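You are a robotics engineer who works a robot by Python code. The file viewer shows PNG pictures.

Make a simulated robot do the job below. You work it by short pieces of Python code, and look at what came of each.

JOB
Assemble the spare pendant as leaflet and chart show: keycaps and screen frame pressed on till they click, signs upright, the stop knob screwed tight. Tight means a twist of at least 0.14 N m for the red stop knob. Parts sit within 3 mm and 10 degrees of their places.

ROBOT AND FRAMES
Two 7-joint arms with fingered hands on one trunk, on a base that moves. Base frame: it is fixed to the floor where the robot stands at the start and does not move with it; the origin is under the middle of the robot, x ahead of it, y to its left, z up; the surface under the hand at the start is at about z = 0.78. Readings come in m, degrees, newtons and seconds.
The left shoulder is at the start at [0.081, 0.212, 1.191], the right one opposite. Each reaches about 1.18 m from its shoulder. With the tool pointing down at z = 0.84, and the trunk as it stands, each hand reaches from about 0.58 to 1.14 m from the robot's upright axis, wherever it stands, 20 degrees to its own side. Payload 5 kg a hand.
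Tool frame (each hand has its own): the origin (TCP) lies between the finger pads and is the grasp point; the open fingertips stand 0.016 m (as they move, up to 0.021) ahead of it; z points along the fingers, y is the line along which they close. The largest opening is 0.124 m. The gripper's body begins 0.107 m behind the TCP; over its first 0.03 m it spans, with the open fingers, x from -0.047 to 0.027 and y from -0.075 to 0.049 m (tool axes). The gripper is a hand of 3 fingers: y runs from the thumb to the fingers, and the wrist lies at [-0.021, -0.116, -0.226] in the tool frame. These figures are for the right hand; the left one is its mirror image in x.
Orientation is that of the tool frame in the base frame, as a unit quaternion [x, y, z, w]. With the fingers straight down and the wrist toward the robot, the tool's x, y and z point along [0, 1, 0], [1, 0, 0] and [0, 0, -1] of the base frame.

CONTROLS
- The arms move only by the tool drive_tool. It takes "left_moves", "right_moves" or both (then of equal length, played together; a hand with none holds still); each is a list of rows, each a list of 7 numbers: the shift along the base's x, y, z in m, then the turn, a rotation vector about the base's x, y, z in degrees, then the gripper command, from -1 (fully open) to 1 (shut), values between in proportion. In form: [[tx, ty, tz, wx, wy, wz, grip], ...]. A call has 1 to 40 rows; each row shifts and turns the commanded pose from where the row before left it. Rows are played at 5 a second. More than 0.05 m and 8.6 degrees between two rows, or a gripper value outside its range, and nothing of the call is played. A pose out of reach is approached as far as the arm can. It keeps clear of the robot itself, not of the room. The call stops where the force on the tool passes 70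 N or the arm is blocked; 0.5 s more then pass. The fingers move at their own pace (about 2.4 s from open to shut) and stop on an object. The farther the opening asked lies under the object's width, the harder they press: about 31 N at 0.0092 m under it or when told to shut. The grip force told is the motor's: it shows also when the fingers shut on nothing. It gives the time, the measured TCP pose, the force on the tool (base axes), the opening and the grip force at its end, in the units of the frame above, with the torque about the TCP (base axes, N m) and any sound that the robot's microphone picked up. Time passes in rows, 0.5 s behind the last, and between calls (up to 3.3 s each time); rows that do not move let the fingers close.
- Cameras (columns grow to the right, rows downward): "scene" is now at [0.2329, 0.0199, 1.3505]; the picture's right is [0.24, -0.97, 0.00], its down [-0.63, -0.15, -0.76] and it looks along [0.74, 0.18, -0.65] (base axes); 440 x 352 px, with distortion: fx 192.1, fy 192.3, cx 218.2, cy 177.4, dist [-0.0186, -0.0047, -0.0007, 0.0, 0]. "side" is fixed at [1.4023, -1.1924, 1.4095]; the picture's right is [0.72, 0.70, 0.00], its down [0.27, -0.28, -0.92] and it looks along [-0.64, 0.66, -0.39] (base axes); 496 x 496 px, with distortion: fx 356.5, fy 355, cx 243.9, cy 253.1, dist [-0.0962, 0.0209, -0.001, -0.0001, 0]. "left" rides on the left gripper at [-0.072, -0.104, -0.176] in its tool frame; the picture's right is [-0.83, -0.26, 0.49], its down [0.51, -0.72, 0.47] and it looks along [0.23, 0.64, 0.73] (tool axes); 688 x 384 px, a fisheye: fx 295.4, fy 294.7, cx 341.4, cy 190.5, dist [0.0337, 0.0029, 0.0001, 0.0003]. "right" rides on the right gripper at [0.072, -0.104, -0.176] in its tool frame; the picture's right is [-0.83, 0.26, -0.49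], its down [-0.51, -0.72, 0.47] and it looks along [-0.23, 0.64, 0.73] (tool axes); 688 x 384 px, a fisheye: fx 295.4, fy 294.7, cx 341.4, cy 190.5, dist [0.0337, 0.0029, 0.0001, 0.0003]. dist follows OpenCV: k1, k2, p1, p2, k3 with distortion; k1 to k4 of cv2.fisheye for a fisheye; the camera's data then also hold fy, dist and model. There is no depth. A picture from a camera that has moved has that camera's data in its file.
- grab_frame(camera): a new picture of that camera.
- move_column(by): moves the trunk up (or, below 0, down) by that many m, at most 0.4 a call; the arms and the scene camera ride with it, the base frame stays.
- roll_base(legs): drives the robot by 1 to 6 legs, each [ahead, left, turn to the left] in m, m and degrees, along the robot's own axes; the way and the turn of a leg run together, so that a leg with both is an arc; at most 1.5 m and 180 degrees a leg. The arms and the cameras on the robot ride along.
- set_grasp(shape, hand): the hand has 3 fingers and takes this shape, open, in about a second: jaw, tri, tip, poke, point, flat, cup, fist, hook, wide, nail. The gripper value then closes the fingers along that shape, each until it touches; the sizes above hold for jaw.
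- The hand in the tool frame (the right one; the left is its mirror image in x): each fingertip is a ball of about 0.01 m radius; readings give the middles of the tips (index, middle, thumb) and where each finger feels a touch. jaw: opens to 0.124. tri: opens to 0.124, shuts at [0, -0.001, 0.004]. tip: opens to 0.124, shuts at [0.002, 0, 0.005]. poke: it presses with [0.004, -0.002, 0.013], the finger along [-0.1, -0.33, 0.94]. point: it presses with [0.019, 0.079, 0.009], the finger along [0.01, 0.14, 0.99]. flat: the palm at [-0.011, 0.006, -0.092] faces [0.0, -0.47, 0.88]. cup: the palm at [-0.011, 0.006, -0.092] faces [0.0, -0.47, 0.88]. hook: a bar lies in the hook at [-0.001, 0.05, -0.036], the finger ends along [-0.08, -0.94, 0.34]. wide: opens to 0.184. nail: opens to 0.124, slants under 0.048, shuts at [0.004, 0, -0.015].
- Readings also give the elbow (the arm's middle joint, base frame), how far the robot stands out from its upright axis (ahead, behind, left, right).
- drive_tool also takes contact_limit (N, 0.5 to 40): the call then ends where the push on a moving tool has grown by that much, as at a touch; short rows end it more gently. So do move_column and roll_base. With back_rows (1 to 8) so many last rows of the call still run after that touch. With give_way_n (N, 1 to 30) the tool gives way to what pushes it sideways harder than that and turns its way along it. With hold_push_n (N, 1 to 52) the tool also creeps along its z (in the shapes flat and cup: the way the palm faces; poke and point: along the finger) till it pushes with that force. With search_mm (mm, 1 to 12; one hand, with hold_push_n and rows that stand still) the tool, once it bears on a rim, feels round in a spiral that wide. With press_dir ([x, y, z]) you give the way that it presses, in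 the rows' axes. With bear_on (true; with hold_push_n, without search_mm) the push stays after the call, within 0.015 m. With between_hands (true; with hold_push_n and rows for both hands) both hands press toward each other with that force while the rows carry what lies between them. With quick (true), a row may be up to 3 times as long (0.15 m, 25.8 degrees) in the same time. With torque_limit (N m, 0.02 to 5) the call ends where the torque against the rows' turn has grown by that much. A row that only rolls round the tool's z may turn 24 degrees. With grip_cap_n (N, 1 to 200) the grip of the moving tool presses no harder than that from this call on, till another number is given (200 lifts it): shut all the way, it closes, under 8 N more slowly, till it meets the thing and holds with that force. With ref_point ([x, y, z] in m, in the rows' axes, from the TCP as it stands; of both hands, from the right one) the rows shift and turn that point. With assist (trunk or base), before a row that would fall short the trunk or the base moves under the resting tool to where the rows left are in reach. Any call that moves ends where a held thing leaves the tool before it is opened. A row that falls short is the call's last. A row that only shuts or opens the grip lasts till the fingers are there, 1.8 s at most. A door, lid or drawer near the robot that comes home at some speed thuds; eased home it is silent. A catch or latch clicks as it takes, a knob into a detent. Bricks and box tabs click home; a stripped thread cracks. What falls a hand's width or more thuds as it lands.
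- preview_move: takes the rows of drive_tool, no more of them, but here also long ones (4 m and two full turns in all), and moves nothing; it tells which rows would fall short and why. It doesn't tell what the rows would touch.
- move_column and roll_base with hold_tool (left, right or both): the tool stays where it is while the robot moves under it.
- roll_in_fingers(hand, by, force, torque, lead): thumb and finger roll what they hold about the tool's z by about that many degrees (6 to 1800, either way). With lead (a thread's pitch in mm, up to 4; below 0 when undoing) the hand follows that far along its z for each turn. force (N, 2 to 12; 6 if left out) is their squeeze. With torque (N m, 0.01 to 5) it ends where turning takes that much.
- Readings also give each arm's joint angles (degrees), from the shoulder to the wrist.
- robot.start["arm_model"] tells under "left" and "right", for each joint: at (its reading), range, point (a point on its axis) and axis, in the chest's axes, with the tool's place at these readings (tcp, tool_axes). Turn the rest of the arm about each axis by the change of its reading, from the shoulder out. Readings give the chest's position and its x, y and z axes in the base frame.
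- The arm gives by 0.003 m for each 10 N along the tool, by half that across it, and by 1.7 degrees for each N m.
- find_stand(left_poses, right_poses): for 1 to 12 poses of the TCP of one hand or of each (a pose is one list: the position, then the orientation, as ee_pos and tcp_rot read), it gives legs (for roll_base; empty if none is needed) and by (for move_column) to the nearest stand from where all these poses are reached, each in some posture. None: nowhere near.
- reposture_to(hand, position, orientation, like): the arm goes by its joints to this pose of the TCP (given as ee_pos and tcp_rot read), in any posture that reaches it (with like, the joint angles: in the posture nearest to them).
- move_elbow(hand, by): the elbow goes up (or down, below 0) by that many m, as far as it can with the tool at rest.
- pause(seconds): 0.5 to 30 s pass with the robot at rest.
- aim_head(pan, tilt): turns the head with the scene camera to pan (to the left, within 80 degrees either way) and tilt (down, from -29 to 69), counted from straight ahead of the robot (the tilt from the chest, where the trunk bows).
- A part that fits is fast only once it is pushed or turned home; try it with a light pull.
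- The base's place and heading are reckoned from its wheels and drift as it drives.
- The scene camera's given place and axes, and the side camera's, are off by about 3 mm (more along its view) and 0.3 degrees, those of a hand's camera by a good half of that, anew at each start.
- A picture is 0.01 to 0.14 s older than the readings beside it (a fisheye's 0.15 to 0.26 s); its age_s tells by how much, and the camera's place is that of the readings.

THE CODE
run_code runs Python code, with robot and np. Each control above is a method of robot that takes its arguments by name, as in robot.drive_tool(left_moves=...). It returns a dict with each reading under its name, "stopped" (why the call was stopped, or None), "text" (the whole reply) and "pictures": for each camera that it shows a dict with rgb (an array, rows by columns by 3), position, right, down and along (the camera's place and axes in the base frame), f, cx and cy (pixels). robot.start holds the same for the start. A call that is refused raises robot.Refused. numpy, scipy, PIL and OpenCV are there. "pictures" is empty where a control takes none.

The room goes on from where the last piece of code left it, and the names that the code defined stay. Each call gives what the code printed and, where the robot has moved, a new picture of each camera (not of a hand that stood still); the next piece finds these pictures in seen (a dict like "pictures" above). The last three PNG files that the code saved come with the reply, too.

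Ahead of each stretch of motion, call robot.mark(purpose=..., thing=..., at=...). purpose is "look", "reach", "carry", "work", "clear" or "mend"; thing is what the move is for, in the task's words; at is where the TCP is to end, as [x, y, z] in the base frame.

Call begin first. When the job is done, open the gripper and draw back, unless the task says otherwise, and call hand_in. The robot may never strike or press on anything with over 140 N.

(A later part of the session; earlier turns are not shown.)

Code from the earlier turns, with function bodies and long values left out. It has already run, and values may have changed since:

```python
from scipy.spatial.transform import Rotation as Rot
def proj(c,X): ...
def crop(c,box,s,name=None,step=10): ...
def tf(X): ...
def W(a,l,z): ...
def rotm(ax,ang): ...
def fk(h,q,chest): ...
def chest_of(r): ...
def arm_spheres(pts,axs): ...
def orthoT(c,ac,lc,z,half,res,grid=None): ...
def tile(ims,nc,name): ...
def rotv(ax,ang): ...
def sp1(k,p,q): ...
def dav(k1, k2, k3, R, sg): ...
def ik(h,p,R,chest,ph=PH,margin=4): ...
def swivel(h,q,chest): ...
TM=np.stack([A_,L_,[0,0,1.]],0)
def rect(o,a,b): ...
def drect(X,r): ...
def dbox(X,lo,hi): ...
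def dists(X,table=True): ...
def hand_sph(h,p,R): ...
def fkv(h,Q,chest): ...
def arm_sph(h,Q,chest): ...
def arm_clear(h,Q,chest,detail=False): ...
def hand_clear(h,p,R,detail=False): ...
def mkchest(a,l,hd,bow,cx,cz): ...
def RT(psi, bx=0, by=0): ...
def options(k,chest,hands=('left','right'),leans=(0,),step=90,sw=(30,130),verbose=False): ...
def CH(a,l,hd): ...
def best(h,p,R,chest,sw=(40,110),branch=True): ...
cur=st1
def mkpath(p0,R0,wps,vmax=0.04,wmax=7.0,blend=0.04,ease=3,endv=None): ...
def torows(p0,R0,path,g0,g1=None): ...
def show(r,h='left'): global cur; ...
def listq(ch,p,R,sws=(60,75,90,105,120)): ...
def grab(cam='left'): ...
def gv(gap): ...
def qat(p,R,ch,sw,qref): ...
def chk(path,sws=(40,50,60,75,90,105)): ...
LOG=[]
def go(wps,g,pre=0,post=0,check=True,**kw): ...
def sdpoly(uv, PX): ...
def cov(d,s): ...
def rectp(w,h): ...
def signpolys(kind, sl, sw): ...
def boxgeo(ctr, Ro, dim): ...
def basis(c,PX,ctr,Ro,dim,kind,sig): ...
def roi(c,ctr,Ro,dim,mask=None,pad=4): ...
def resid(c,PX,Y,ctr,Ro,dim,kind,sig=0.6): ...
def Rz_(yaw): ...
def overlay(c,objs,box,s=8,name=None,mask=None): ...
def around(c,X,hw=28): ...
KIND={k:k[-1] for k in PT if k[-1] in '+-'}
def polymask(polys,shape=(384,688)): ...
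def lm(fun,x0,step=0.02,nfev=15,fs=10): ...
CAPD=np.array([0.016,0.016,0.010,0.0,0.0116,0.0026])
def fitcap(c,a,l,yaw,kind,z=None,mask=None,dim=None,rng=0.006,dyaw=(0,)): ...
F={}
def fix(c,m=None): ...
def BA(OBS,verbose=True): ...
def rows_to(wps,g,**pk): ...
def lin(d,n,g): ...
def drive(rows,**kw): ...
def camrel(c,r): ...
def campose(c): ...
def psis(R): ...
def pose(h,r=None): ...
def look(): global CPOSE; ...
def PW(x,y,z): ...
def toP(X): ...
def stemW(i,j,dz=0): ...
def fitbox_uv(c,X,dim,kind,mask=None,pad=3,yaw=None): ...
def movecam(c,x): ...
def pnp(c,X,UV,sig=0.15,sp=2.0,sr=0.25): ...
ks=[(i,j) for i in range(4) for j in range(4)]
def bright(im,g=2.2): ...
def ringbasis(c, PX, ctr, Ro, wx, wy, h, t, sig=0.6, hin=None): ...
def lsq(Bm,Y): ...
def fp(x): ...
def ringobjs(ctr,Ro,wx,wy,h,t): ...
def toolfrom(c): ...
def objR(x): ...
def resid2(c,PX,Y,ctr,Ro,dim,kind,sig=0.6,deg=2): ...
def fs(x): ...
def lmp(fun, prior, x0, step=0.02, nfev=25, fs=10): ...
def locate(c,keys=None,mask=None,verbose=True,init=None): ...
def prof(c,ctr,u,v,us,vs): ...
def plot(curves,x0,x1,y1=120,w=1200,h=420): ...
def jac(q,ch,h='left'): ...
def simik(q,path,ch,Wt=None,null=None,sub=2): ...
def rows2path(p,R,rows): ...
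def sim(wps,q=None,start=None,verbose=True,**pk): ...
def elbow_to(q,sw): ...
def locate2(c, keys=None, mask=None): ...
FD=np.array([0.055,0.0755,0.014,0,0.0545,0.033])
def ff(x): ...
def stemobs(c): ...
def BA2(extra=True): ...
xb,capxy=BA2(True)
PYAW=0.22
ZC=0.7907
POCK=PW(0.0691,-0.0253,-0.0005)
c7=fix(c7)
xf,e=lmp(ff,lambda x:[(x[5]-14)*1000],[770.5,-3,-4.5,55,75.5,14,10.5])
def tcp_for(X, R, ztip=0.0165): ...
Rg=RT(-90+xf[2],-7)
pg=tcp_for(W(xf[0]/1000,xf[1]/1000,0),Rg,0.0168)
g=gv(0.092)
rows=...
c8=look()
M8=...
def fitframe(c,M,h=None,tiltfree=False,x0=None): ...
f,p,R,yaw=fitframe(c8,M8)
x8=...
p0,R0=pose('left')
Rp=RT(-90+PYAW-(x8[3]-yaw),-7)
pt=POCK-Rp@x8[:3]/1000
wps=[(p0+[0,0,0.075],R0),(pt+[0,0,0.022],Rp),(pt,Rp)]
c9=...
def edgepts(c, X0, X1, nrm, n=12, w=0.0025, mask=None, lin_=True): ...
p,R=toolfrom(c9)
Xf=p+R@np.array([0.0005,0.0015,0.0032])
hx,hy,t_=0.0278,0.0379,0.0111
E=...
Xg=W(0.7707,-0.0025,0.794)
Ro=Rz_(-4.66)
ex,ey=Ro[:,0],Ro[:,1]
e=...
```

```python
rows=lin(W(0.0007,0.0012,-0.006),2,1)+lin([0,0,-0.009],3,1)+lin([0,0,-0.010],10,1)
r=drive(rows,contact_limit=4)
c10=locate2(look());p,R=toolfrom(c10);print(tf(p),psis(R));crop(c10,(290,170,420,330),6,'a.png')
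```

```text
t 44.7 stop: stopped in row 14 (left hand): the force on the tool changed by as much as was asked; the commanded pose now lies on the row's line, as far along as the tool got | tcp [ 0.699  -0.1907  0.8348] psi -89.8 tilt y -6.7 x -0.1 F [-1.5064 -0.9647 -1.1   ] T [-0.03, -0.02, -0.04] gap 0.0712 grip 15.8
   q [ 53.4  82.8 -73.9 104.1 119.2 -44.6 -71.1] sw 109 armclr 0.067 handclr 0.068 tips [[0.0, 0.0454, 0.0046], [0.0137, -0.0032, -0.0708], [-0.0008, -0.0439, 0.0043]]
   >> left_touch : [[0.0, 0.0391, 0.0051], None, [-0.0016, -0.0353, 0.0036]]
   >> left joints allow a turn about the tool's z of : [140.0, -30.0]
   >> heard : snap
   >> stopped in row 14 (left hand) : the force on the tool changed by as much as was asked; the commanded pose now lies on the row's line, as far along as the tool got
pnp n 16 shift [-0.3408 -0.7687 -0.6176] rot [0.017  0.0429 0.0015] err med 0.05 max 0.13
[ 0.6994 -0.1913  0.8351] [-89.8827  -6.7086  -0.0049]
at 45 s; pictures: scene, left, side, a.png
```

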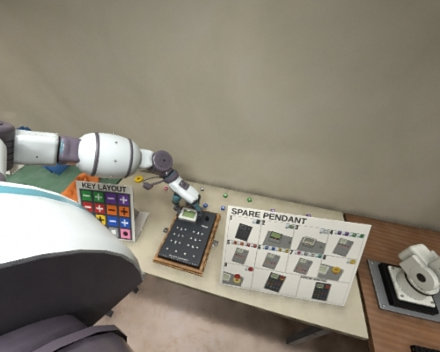

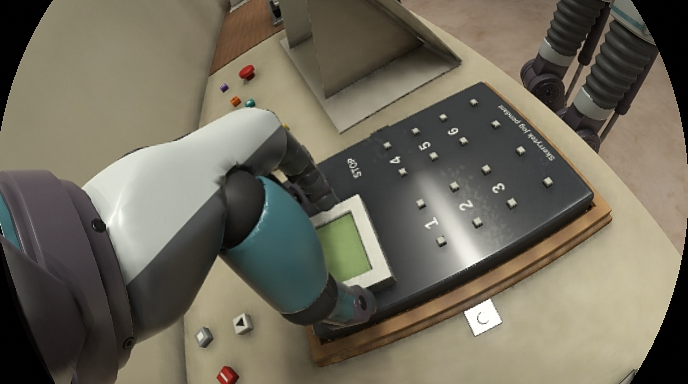

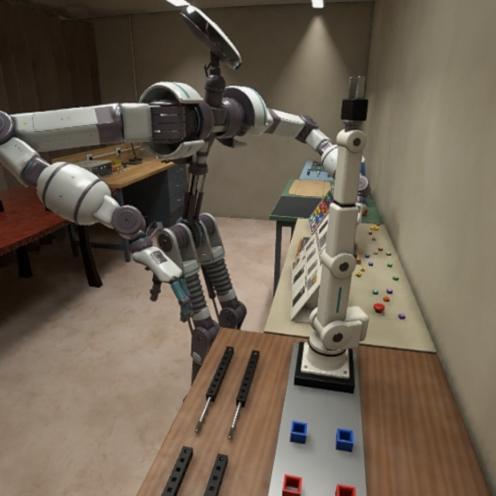

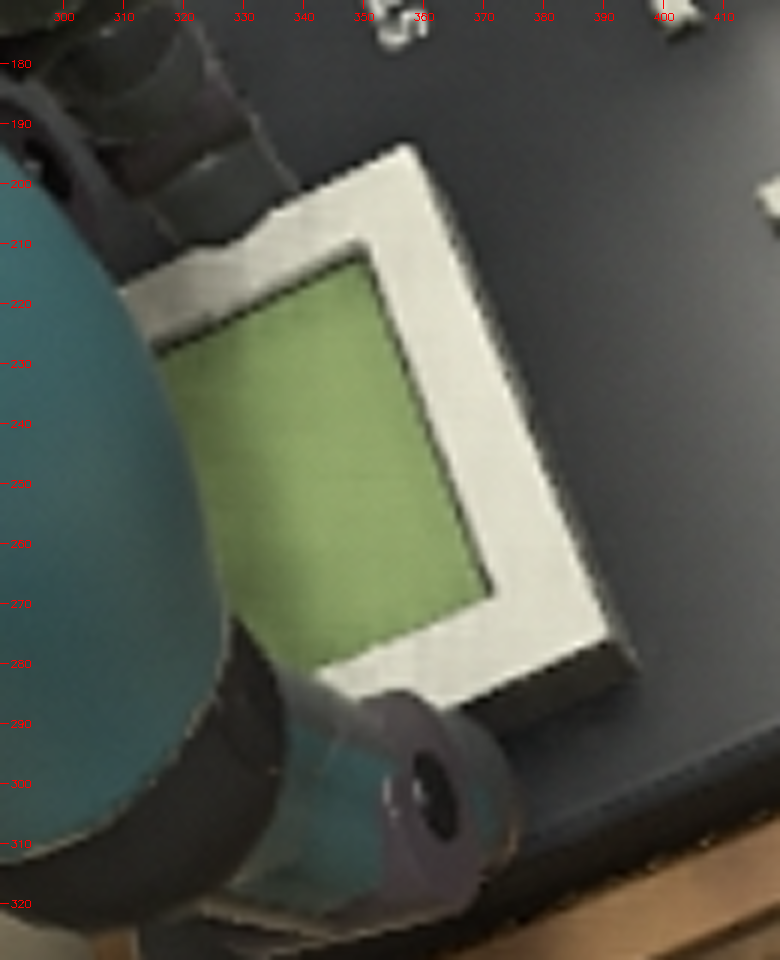

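```python
robot.mark(purpose='work',thing='screen frame',at=(p+[0,0,0.001]).tolist())
r=drive(lin([0,0,0.0012],2,1)+lin([0,0,0],3,1))
c11=locate2(look());p,R=toolfrom(c11);print(tf(p),psis(R));crop(c11,(290,170,420,330),6,'a.png')
```

```text
t 45.8 stop: None | tcp [ 0.6991 -0.1906  0.835 ] psi -89.8 tilt y -6.8 x 0.1 F [-0.636   0.4955 -2.6   ] T [-0.01, 0.01, -0.01] gap 0.0711 grip 16.1
   q [ 53.4  82.8 -73.9 104.2 119.1 -44.6 -71. ] sw 109 armclr 0.067 handclr 0.069 tips [[0.0, 0.0454, 0.0046], [0.0137, -0.0032, -0.0708], [-0.0008, -0.0439, 0.0043]]
   >> left_mean force : [-0.49, -0.57, -2.38]
   >> left_touch : [[-0.0001, 0.0389, 0.0052], None, [-0.0009, -0.0364, 0.004]]
   >> right_mean force : [0.28, -0.12, -0.2]
   >> left joints allow a turn about the tool's z of : [140.0, -30.0]
pnp n 16 shift [-0.4719 -0.8554 -0.593 ] rot [ 0.0194  0.0105 -0.0309] err med 0.06 max 0.16
[ 0.6993 -0.1914  0.8354] [-89.8929  -6.664    0.0367]
at 46 s; pictures: scene, side, a.png
```

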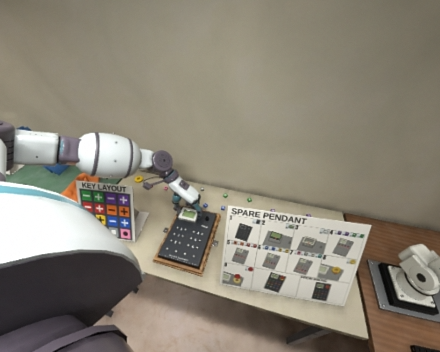

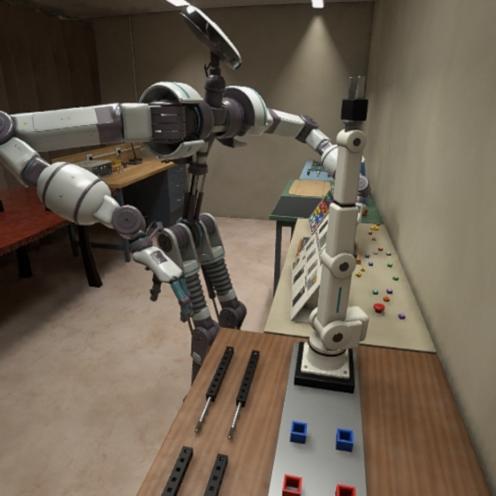

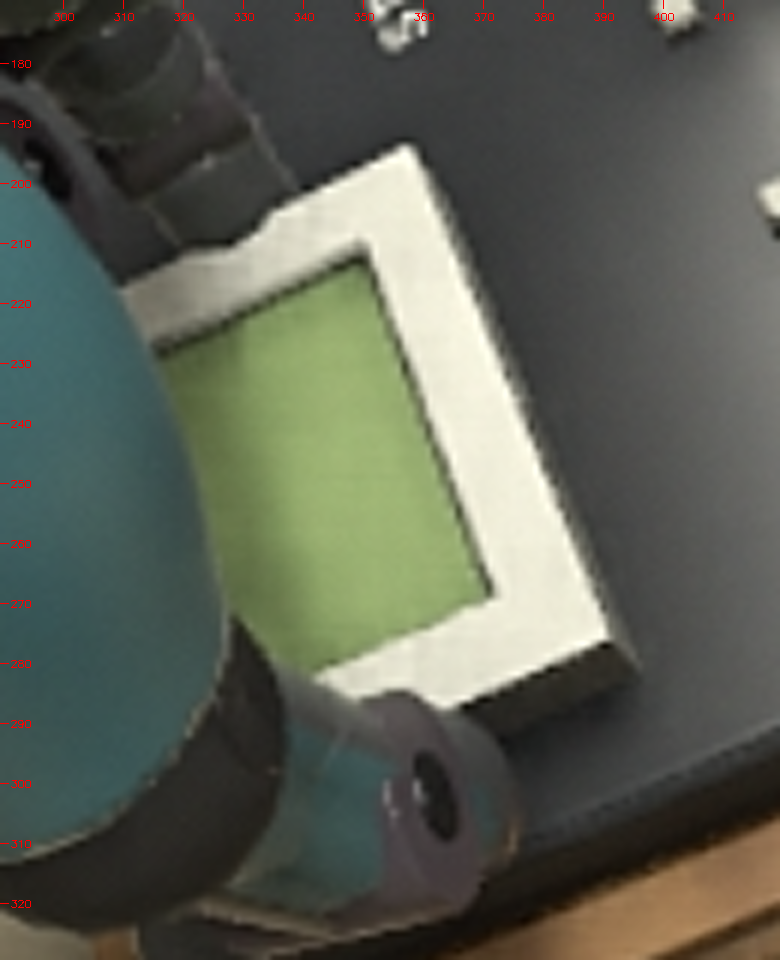

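```python
CAP={k:np.r_[capxy[k],F[('L3',k)][2]] for k in capxy};CAP['purple-'][2]=-71;print(CAP)
GH=0.030
p0,R0=pose('left');k='purple+';Rg=RT(CAP[k][2]-90);ph=W(*CAP[k][:2],0.826)
wps=[(p0+[0,0,0.045],R0),(W(0.835,-0.41,0.885),RT(-82)),(ph+[0,0,0.035],Rg),(ph,Rg)]
q,s_,cl=sim(wps);sim([(ph-[0,0,0.03],Rg)],q,s_)
robot.mark(purpose='clear',thing='screen frame',at=(p0+[0,0,0.045]).tolist())
r=drive([[0,0,-0.0005,0,0,0,gv(0.080)],[0,0,0,0,0,0,gv(0.086)]])
robot.mark(purpose='reach',thing='purple plus keycap',at=(ph-[0,0,0.03]).tolist())
rows=rows_to(wps,gv(GH),vmax=0.04)
for i in range(3): rows[i][6]=gv(0.086)
r=drive(rows)
cH=look();print(tf(pose('left')[0]));crop(cH,(290,170,420,330),6,'a.png')
```

```text
{'green-': array([  0.8876,  -0.4328, -51.193 ]), 'orange+': array([ 0.831 , -0.61  , 18.3134]), 'purple+': array([ 0.85  , -0.5498, 15.8813]), 'purple-': array([  0.8663,  -0.7109, -71.    ]), 'teal': array([ 0.7976, -0.5647,  7.1532]), 'yellow+': array([  0.7466,  -0.4343, -31.8976]), 'yellow-': array([ 0.7665, -0.377 , -3.8347])}
rows 15 arm 0.032(wall,row 12) hand 0.043(wall,row 13) jointmargin 36(j4) maxdq 6 min|q6| 42 sw_end 82 qend [ 68.  45. -76.  89.  75. -42. -15.]
rows 3 arm 0.032(wall,row 0) hand 0.043(wall,row 0) jointmargin 55(j4) maxdq 1 min|q6| 40 sw_end 82 qend [ 67.  44. -77.  87.  75. -40. -17.]
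t 47.5 stop: None | tcp [ 0.6986 -0.1909  0.8353] psi -89.8 tilt y -6.8 x 0.1 F [ 0.3453 -0.7879 -0.5   ] T [-0.02, 0.03, -0.04] gap 0.0844 grip 0.0
   q [ 53.4  82.8 -73.9 104.2 119.1 -44.6 -70.9] sw 109 armclr 0.067 handclr 0.069 tips [[0.0001, 0.0525, 0.0042], [0.0123, -0.0042, -0.0579], [0.0004, -0.0533, 0.0045]]
   >> left joints allow a turn about the tool's z of : [140.0, -30.0]
t 50.9 stop: None | tcp [ 0.8505 -0.5508  0.825 ] psi -73.9 tilt y -0.2 x -0.2 F [-0.0017  0.5831  0.8   ] T [-0.04, -0.01, 0.0] gap 0.0273 grip 0.0
   q [ 68.2  45.2 -76.2  89.2  75.4 -42.  -15. ] sw 82 armclr 0.032 handclr 0.042 tips [[-0.0019, 0.0241, 0.0062], [0.0132, -0.0041, -0.0574], [0.0005, -0.0267, 0.0039]]
   >> left joints allow a turn about the tool's z of : [160.0, -130.0]
[ 0.8502 -0.5494  0.8251]
at 51 s; pictures: scene, left, side, a.png
```

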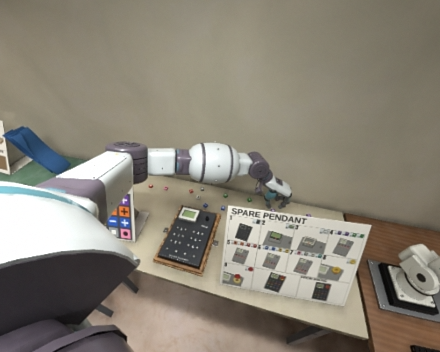

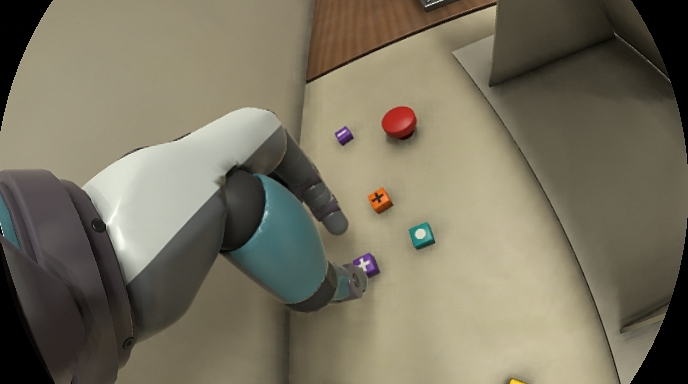

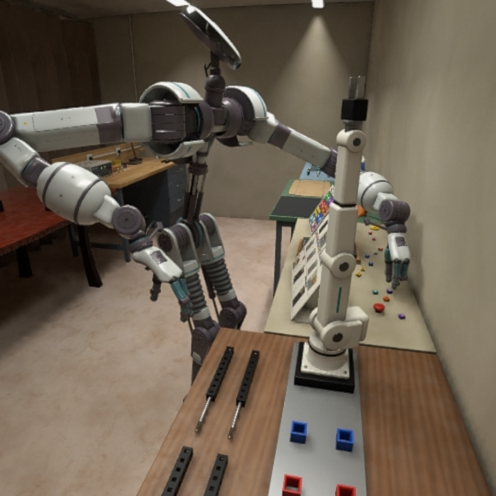

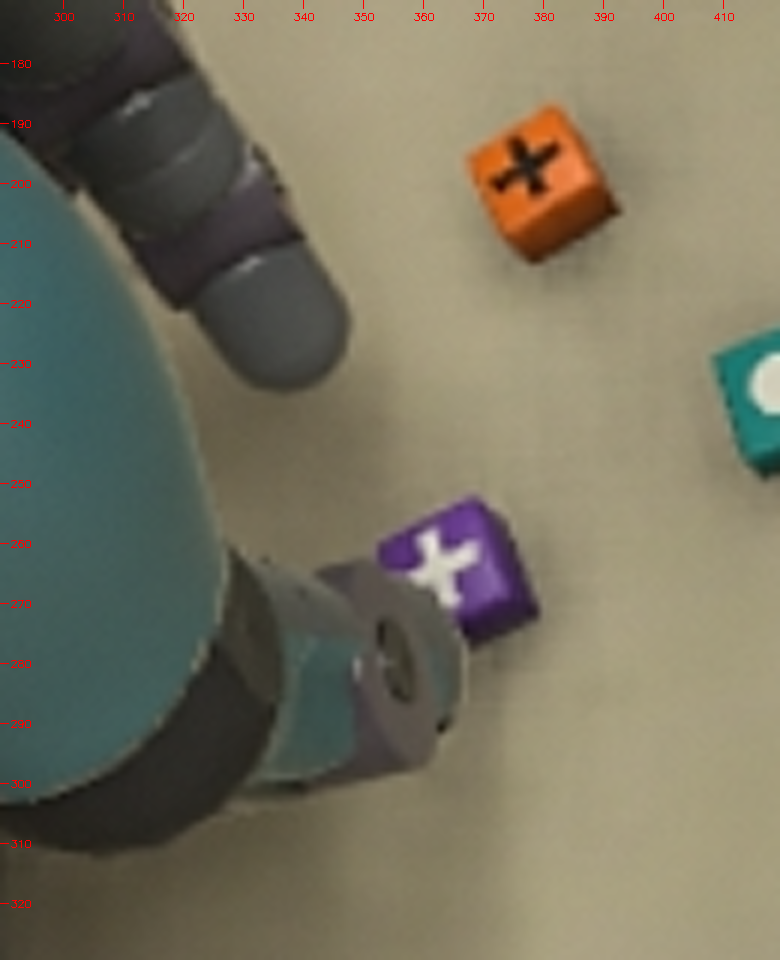

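```python
MHV=polymask([[(0,100),(270,105),(320,172),(338,199),(350,222),(347,232),(336,237),(322,230),(318,228),(328,258),(340,262),(352,260),(362,268),(369,280),(367,293),(358,301),(328,305),(310,314),(0,384)]])
for k in('purple+','orange+','teal','purple-'):
    v=fitcap(cH,*CAP[k],KIND[k],mask=MHV,rng=0.003);print(k,np.array(v),CAP[k]);CAP[k]=np.array(v[:3])
nm=['orange+','teal'];rs=[roi(cH,W(*CAP[k][:2],ZC),Rz_(CAP[k][2]),CAPD,MHV) for k in nm]
f=lambda x:np.concatenate([resid2(cH,*rs[i],W(CAP[k][0]+x[5+2*i]/1000,CAP[k][1]+x[6+2*i]/1000,ZC),Rz_(CAP[k][2]),np.array([x[0],x[0],x[1],x[2],x[3],x[4]])/1000,KIND[k]) for i,k in enumerate(nm)])
print(lmp(f,lambda x:[0],[16,10,0,11.6,2.6,0,0,0,0]))
tile([overlay(cH,[(W(*CAP[k][:2],ZC),Rz_(CAP[k][2]),CAPD,KIND[k])],around(cH,W(*CAP[k][:2],ZC),22),10,mask=MHV) for k in('purple+','orange+','teal')],3,'a.png')
```

```text
purple+ [ 0.8474 -0.5461 16.177  12.4921] [ 0.85   -0.5498 15.8813]
orange+ [ 0.8291 -0.6055 18.1208 14.3819] [ 0.831  -0.61   18.3134]
teal [ 0.7962 -0.5613  7.9169 11.7129] [ 0.7976 -0.5647  7.1532]
purple- [  0.8664  -0.7084 -69.2834  24.1755] [  0.8663  -0.7109 -71.    ]
(array([16.233 , 11.4475, -0.2683, 11.487 ,  2.6605,  0.0364, -0.119 ,  0.1179, -0.142 ]), np.float64(10.055686220109504))
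at 51 s; pictures: a.png
```

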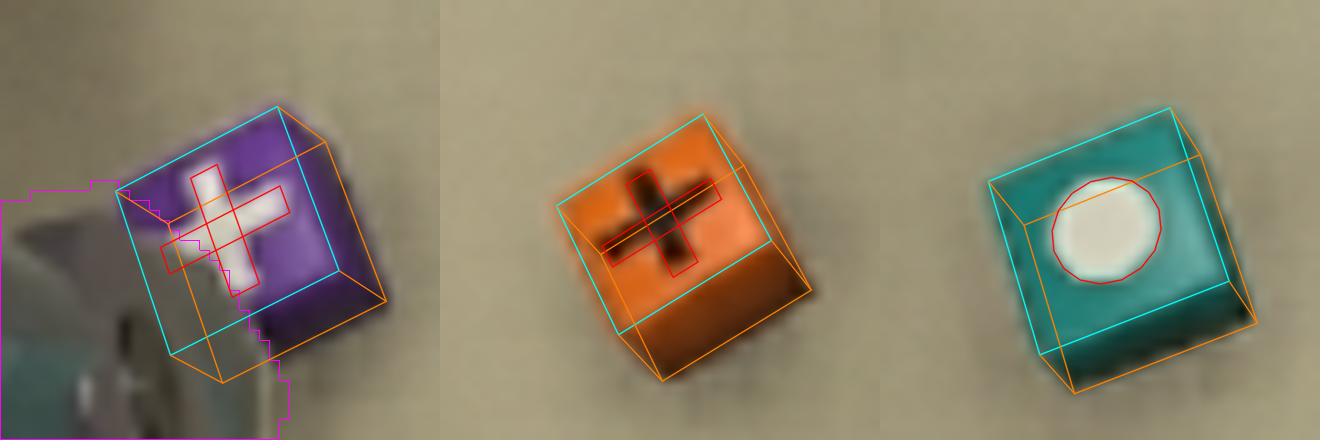

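```python
CAPD=np.array([0.016,0.016,0.0107,0.0,0.0115,0.0026])
cH2=look();print(tf(pose('left')[0]),psis(pose('left')[1]),psis(campose(cH)[1]))
for k in('purple+','orange+','teal','purple-'):
    v=fitcap(cH2,*CAP[k],KIND[k],mask=MHV,rng=0.003);print(k,np.array(v),CAP[k])
print(tf(fk('left',cur['left_joint angles'],chest_of(cur))[0]))
```

```text
[ 0.8502 -0.5494  0.8251] [-73.8611  -0.2534  -0.1508] [-73.8611  -0.2534  -0.1508]
purple+ [ 0.8474 -0.5461 15.9776 11.665 ] [ 0.8474 -0.5461 16.177 ]
orange+ [ 0.8291 -0.6055 17.8125 13.2016] [ 0.8291 -0.6055 18.1208]
teal [ 0.7962 -0.5613  7.8721 11.5539] [ 0.7962 -0.5613  7.9169]
purple- [  0.864   -0.7043 -71.9546  10.9432] [  0.8664  -0.7084 -69.2834]
[ 0.8503 -0.5496  0.8257]
at 51 s; pictures: none, as the robot has not moved
```

```python
k='purple+';Rg=RT(16-90);g=gv(GH)
pg=tcp_for(W(0.8488,-0.5476,0),Rg,0.0155)
rows=rows_to([(pg+[0,0,0.005],Rg)],g,vmax=0.005,ease=1)+lin([0,0,-0.012],12,g)
r=drive(rows,contact_limit=3)
cT=look();p,R=pose('left');print(tf(p),psis(R));crop(cT,(290,170,420,330),6,'a.png')
```

```text
t 54.3 stop: stopped in row 15 (left hand): the force on the tool changed by as much as was asked; the commanded pose now lies on the row's line, as far along as the tool got | tcp [ 0.8496 -0.5463  0.7974] psi -74.0 tilt y 0.2 x -0.1 F [ 0.2907  0.2924 -0.4   ] T [0.01, -0.02, 0.02] gap 0.0319 grip 0.0
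   q [ 66.3  44.4 -76.4  87.3  74.4 -40.2 -16.4] sw 82 armclr 0.035 handclr 0.044 tips [[-0.0014, 0.0243, 0.0052], [0.0132, -0.0041, -0.0574], [0.0005, -0.0267, 0.0039]]
   >> left joints allow a turn about the tool's z of : [160.0, -180.0]
   >> stopped in row 15 (left hand) : the force on the tool changed by as much as was asked; the commanded pose now lies on the row's line, as far along as the tool got
[ 0.8484 -0.5463  0.7968] [-74.0736   0.4181   0.0605]
at 54 s; pictures: scene, left, side, a.png
```

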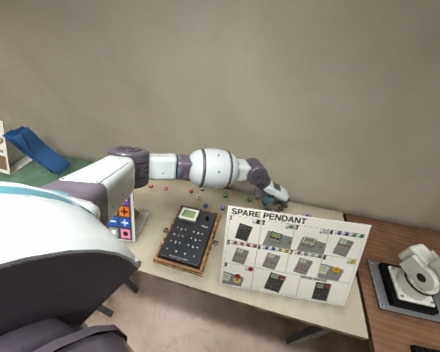

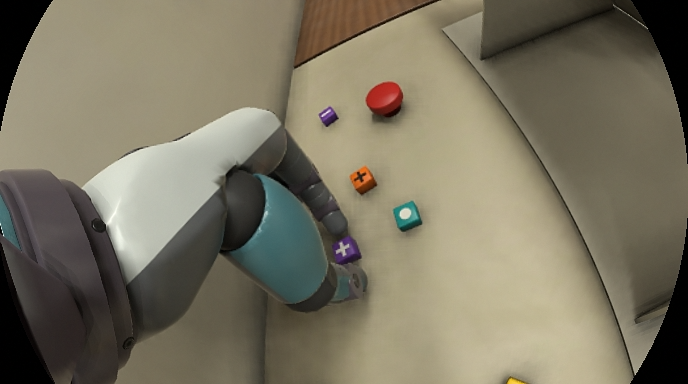

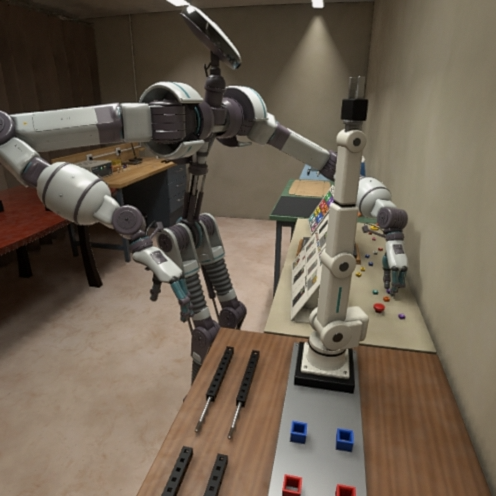

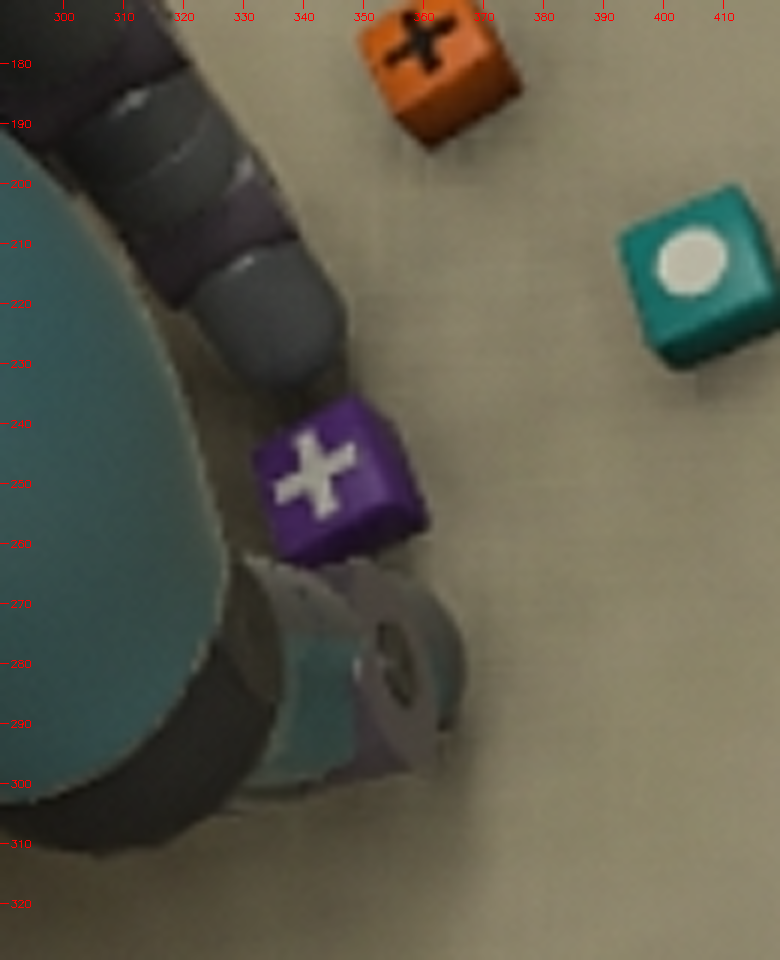

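```python
print(len(LOG[-1][3]))
for k in('purple+','orange+','teal','purple-'):
    v=fitcap(cT,*CAP[k],KIND[k],mask=MHV,rng=0.003);print(k,np.array(v),CAP[k],'tool',1000*R.T@(W(v[0],v[1],ZC)-p))
nm=['purple+','orange+','teal'];V=[fitcap(cT,*CAP[k],KIND[k],mask=MHV,rng=0.003) for k in nm];rs=[roi(cT,W(*v[:2],ZC),Rz_(v[2]),CAPD,MHV) for v in V]
f=lambda x:np.concatenate([resid2(cT,*rs[i],W(V[i][0]+x[5+2*i]/1000,V[i][1]+x[6+2*i]/1000,ZC),Rz_(V[i][2]),np.array([x[0],x[0],x[1],x[2],x[3],x[4]])/1000,KIND[k]) for i,k in enumerate(nm)])
print(lmp(f,lambda x:[0],[16,10,0,11.6,2.6,0,0,0,0,0,0]))
tile([overlay(cT,[(W(*v[:2],ZC),Rz_(v[2]),CAPD,KIND[k])],around(cT,W(*v[:2],ZC),22),10,mask=MHV) for k,v in zip(nm,V)],3,'a.png')
```

```text
18
purple+ [ 0.8494 -0.5484 15.6124 12.3435] [ 0.8474 -0.5461 16.177 ] tool [0.3701 2.2606 6.1227]
orange+ [ 0.8304 -0.6087 17.7068 12.5384] [ 0.8291 -0.6055 18.1208] tool [-34.4356  55.0103   5.8131]
teal [ 0.7969 -0.5635  8.1696 10.9193] [ 0.7962 -0.5613  7.9169] tool [-54.292    2.3721   5.7237]
purple- [  0.8653  -0.709  -71.6803  11.355 ] [  0.8664  -0.7084 -69.2834] tool [-28.3712 161.111    5.7453]
(array([16.5732, 12.0623, -0.3128, 11.792 ,  2.7769,  0.0892, -0.0901,  0.105 , -0.2175,  0.11  , -0.0987]), np.float64(9.673468612068424))
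at 54 s; pictures: a.png
```

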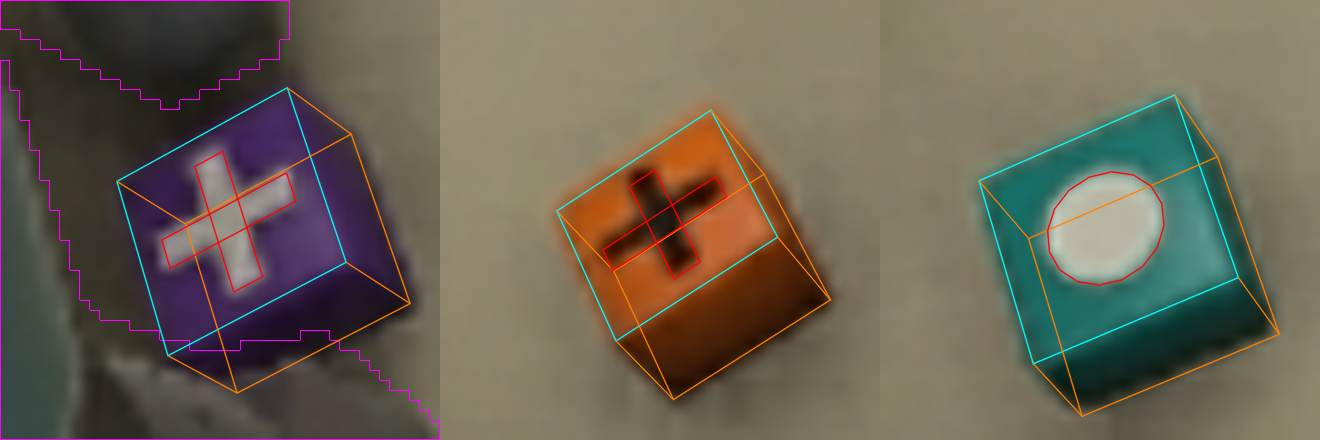

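```python
d=R@np.array([0,0.0015,0])
r=drive([list(d)+[0,0,0,gv(0.022)],[0,0,0,0,0,0,1],[0,0,0,0,0,0,1]],grip_cap_n=12)
cG=look();p,R=pose('left');print(tf(p),psis(R));crop(cG,(305,200,385,290),11,'a.png')
```

```text
t 56.1 stop: None | tcp [ 0.8488 -0.5482  0.7957] psi -74.0 tilt y 0.2 x 0.1 F [-0.1388  0.5484  0.9   ] T [0.01, 0.01, 0.0] gap 0.0113 grip 11.3
   q [ 66.4  44.2 -76.4  87.2  74.4 -40.3 -16.4] sw 82 armclr 0.035 handclr 0.045 tips [[-0.003, 0.0151, 0.0047], [0.0128, -0.0053, -0.0653], [-0.0003, -0.017, 0.0028]]
   >> left_mean force : [-0.17, -0.27, 0.86]
   >> left_touch : [[-0.0017, 0.0074, 0.0059], None, [0.0007, -0.0084, 0.0046]]
   >> right_mean force : [0.17, -0.08, -0.15]
   >> left joints allow a turn about the tool's z of : [160.0, -180.0]
[ 0.8487 -0.5479  0.7967] [-74.1532   0.3179   0.0425]
at 56 s; pictures: scene, left, side, a.png
```

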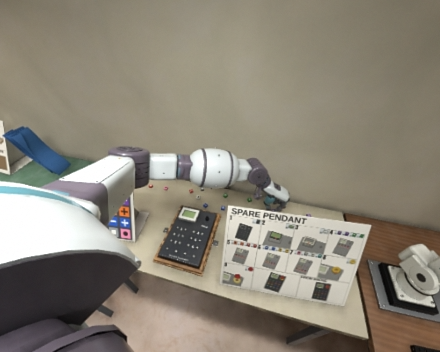

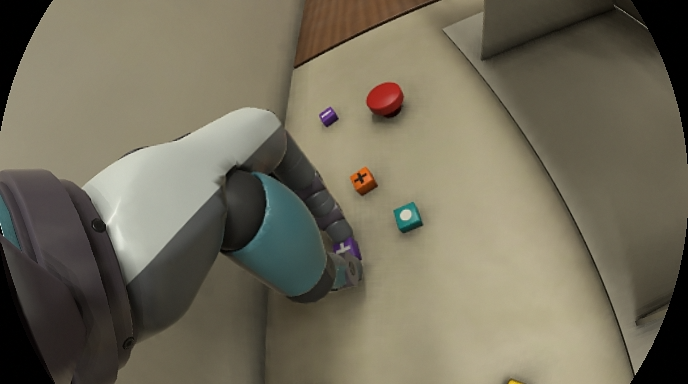

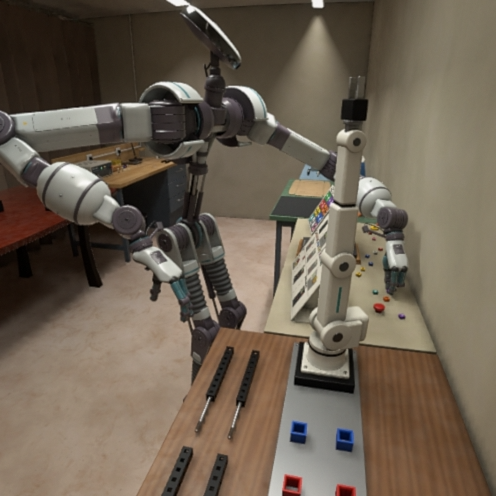

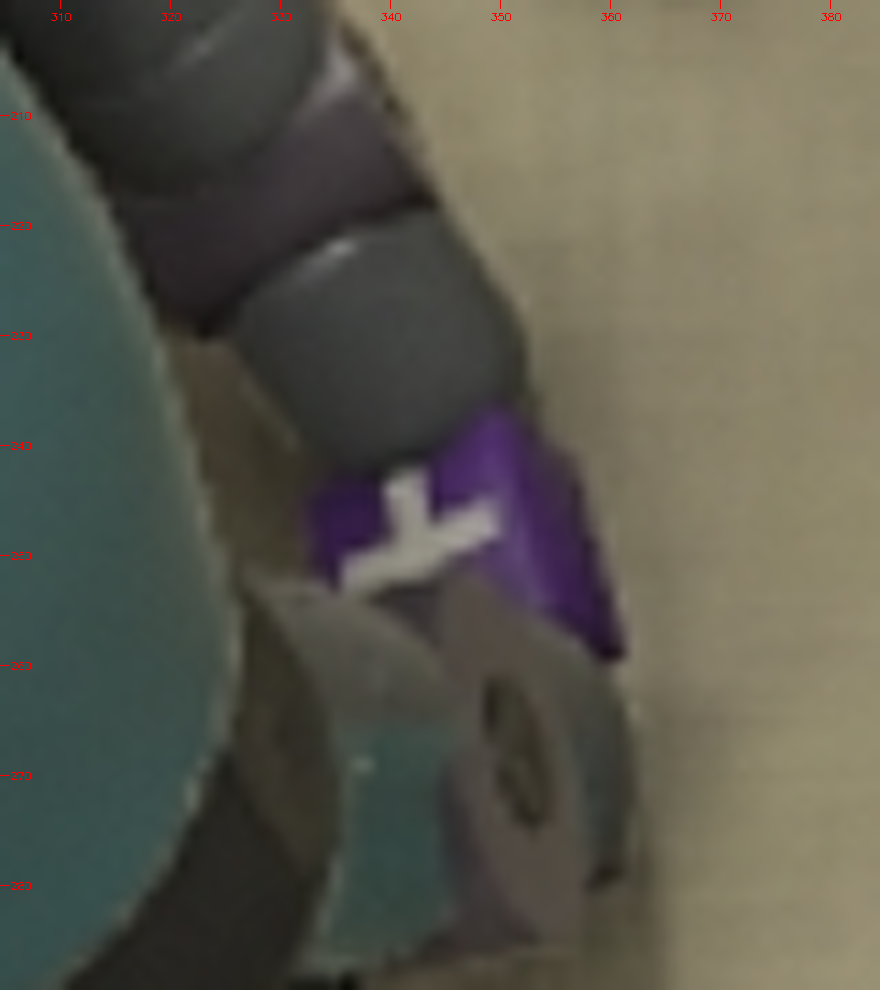

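```python
MG=polymask([[(0,100),(270,105),(330,190),(345,218),(353,230),(351,236),(346,238),(340,242),(332,242),(322,236),(326,250),(337,252.5),(346,250),(354,256),(361,261),(365,272),(362,282),(352,290),(325,295),(305,306),(0,384)]])
def inhand(c,kind,yawrel,tilt,zt=4.5,mask=None,x0=(0,0),free_tilt=True,name=None):
    """cap's top centre in the tool frame (mm), and its turn against the upright pose that the tool would give it"""
    mask=MG if mask is None else mask
    p,R=toolfrom(c)
    Rrel=RT(0,tilt).T@Rz_(90+yawrel)      # cap axes in the tool frame as gripped
    up=Rrel[:,2]
    def geo(x): return p+R@(np.array([x[0],x[1],5.0])+up*(5.0-x[2]))/1000,R@Rot.from_rotvec(np.radians([x[5],x[4],0])).as_matrix()@Rrel@rotm([0,0,1],np.radians(x[3]))
    x=np.array([x0[0],x0[1],zt,0,0,0.])
    for it in range(2):
        PX,Y=roi(c,*geo(x),CAPD,mask,pad=3)
        x,e=lmp(lambda x:resid2(c,PX,Y,*geo(x),CAPD,kind),lambda x:[(x[2]-zt)*300,x[4]*(3 if free_tilt else 100),x[5]*30,x[3]*2],x,nfev=15)
    X,Ro=geo(x)
    if name: overlay(c,[(X,Ro,CAPD,kind)],(318,220,374,276),14,name,mask)
    return x,e,X,Ro
CAPD=np.array([0.0162,0.0162,0.0115,0.0,0.0116,0.0027])
x,e,X,Ro=inhand(cG,'+',0,0,name='b.png');print(x,e)
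def carry_wps(ph,Rp,via=()):
    p0,R0=pose('left');up=p0.copy();up[2]=0.868
    return [(up,R0)]+list(via)+[(np.r_[ph[:2],0.880],Rp),(ph,Rp)]
Rp=RT(-90+PYAW);ph=stemW(0,3);ph[2]=0.847
wps=carry_wps(ph,Rp,[(W(0.79,-0.35,0.882),RT(-84))])
q,s_,cl=sim(wps);sim([(ph-[0,0,0.014],Rp)],q,s_)
if cl>0.025:
    robot.mark(purpose='carry',thing='purple plus keycap',at=(ph-[0,0,0.013]).tolist())
    r=go(wps,1,vmax=0.035)
    cP=look();crop(cP,(300,190,420,310),8,'a.png')
```

```text
[-0.4536  0.3721  4.4908 -3.8155 -0.0681 -0.2727] 7.919291557035802
rows 15 arm 0.034(wall,row 1) hand 0.045(wall,row 0) jointmargin 21(j4) maxdq 6 min|q6| 32 sw_end 107 qend [ 54.  83. -78. 121.  95. -32. -48.]
rows 2 arm 0.092(chart,row 1) hand 0.061(leaf,row 0) jointmargin 23(j4) maxdq 1 min|q6| 31 sw_end 108 qend [ 53.  83. -78. 120.  95. -31. -49.]
t 60.0 stop: None | tcp [ 0.6319 -0.2766  0.8473] psi -89.8 tilt y -0.2 x -0.2 F [0.2907 0.2924 0.1   ] T [-0.02, 0.0, 0.02] gap 0.0106 grip 12.4
   q [ 52.3  83.5 -75.6 120.9  95.6 -32.4 -48.5] sw 107 armclr 0.103 handclr 0.059 tips [[-0.003, 0.0151, 0.0047], [0.0131, -0.003, -0.0709], [-0.0021, -0.0167, 0.0047]]
   >> left_touch : [[-0.0028, 0.0075, 0.0064], None, [-0.0025, -0.0086, 0.0038]]
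   >> left joints allow a turn about the tool's z of : [170.0, -10.0]
at 60 s; pictures: scene, left, side, b.png, a.png
```

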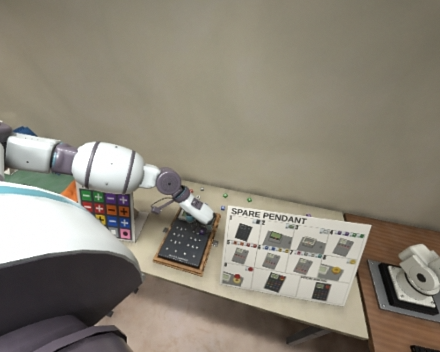

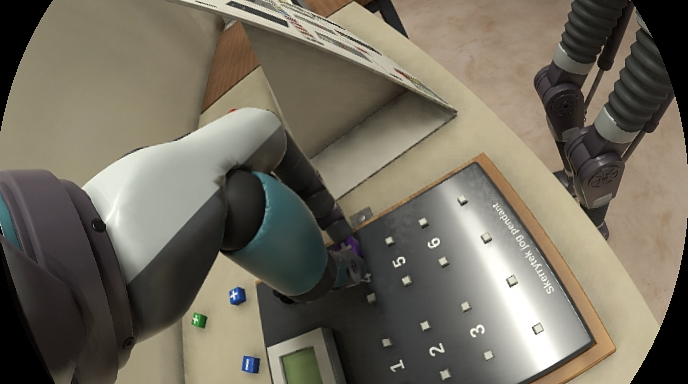

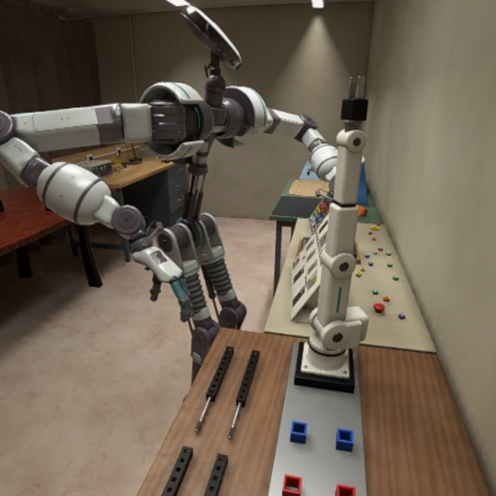

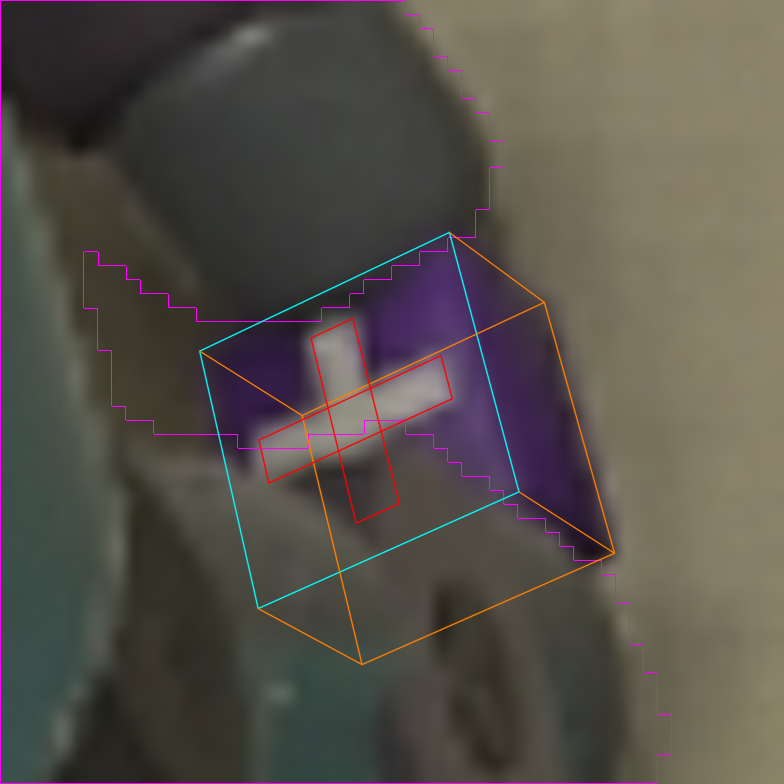

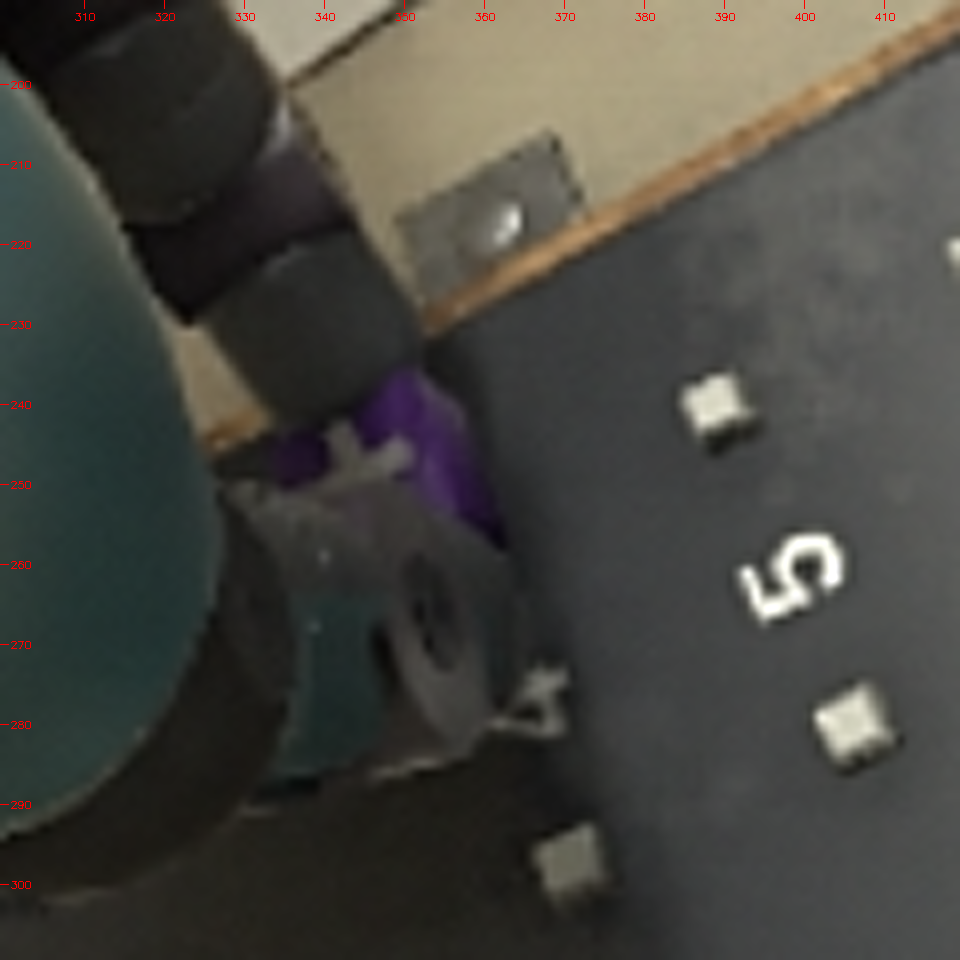

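```python
MG2=polymask([[(0,100),(270,105),(330,190),(345,218),(353,230),(351,235),(346,238),(340,241),(332,243),(322,236),(326,248),(337,250.5),(346,248.5),(354,254),(362,258),(367,270),(364,282),(352,290),(325,293),(305,304),(0,384)]])
cPl=locate2(cP,[k for k in ks if k!=(0,3)],MG2);p,R=toolfrom(cPl);print(tf(p),psis(R))
def inhand(c,kind,yawrel,tilt,zt=4.5,mask=None,x0=(0,0),name=None,wz=300,wt=(3,3,1),dyaw0=0):
    mask=MG2 if mask is None else mask
    p,R=toolfrom(c)
    Rrel=RT(0,tilt).T@Rz_(90+yawrel);up=Rrel[:,2]
    def geo(x): return p+R@(np.array([x[0],x[1],5.0])+up*(5.0-x[2]))/1000,R@Rot.from_rotvec(np.radians([x[5],x[4],0])).as_matrix()@Rrel@rotm([0,0,1],np.radians(x[3]))
    x=np.array([x0[0],x0[1],zt,dyaw0,0,0.])
    for it in range(2):
        PX,Y=roi(c,*geo(x),CAPD,mask,pad=3)
        x,e=lmp(lambda x:resid2(c,PX,Y,*geo(x),CAPD,kind),lambda x:[(x[2]-zt)*wz,x[4]*wt[0],x[5]*wt[1],x[3]*wt[2]],x,nfev=15)
    X,Ro=geo(x)
    if name:
        cb=dict(c);cb['rgb']=bright(c['rgb'],1.8);tile([overlay(cb,[(X,Ro,CAPD,kind)],(322,222,372,272),13,None,mask),crop(cb,(322,222,372,272),13)],2,name)
    return x,e,X,Ro
for d0 in(-5,0,5,10):
    x,e,X,Ro=inhand(cPl,'+',0,0,name='b.png',dyaw0=d0);print(x,e,'top',1000*toP(X),'bottom',1000*toP(X-Ro[:,2]*0.0115))
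```

```text
pnp n 14 shift [ 0.7666  0.2927 -1.0537] rot [-0.0101  0.195  -0.0633] err med 0.08 max 0.25
[ 0.6322 -0.2768  0.8471] [-89.8474  -0.3248  -0.1798]
[-1.1089  0.5565  4.5007  2.5575 12.4823  4.8726] 9.295594725250545 top [   0.6063 -108.7719   19.9727] bottom [   3.0265 -107.8408    8.7688]
[-1.1178  0.5586  4.5009  2.4315 12.3064  4.7793] 9.298634624514122 top [   0.5974 -108.774    19.9725] bottom [   2.9832 -107.8612    8.7598]
[-1.1174  0.5578  4.5009  2.445  12.312   4.7907] 9.235051509713173 top [   0.5978 -108.7731   19.9725] bottom [   2.9847 -107.8581    8.7602]
[-1.1138  0.5559  4.5009  2.4937 12.3569  4.8633] 9.241665047336843 top [   0.6013 -108.7713   19.9725] bottom [   2.997  -107.8419    8.7633]
at 60 s; pictures: b.png
```

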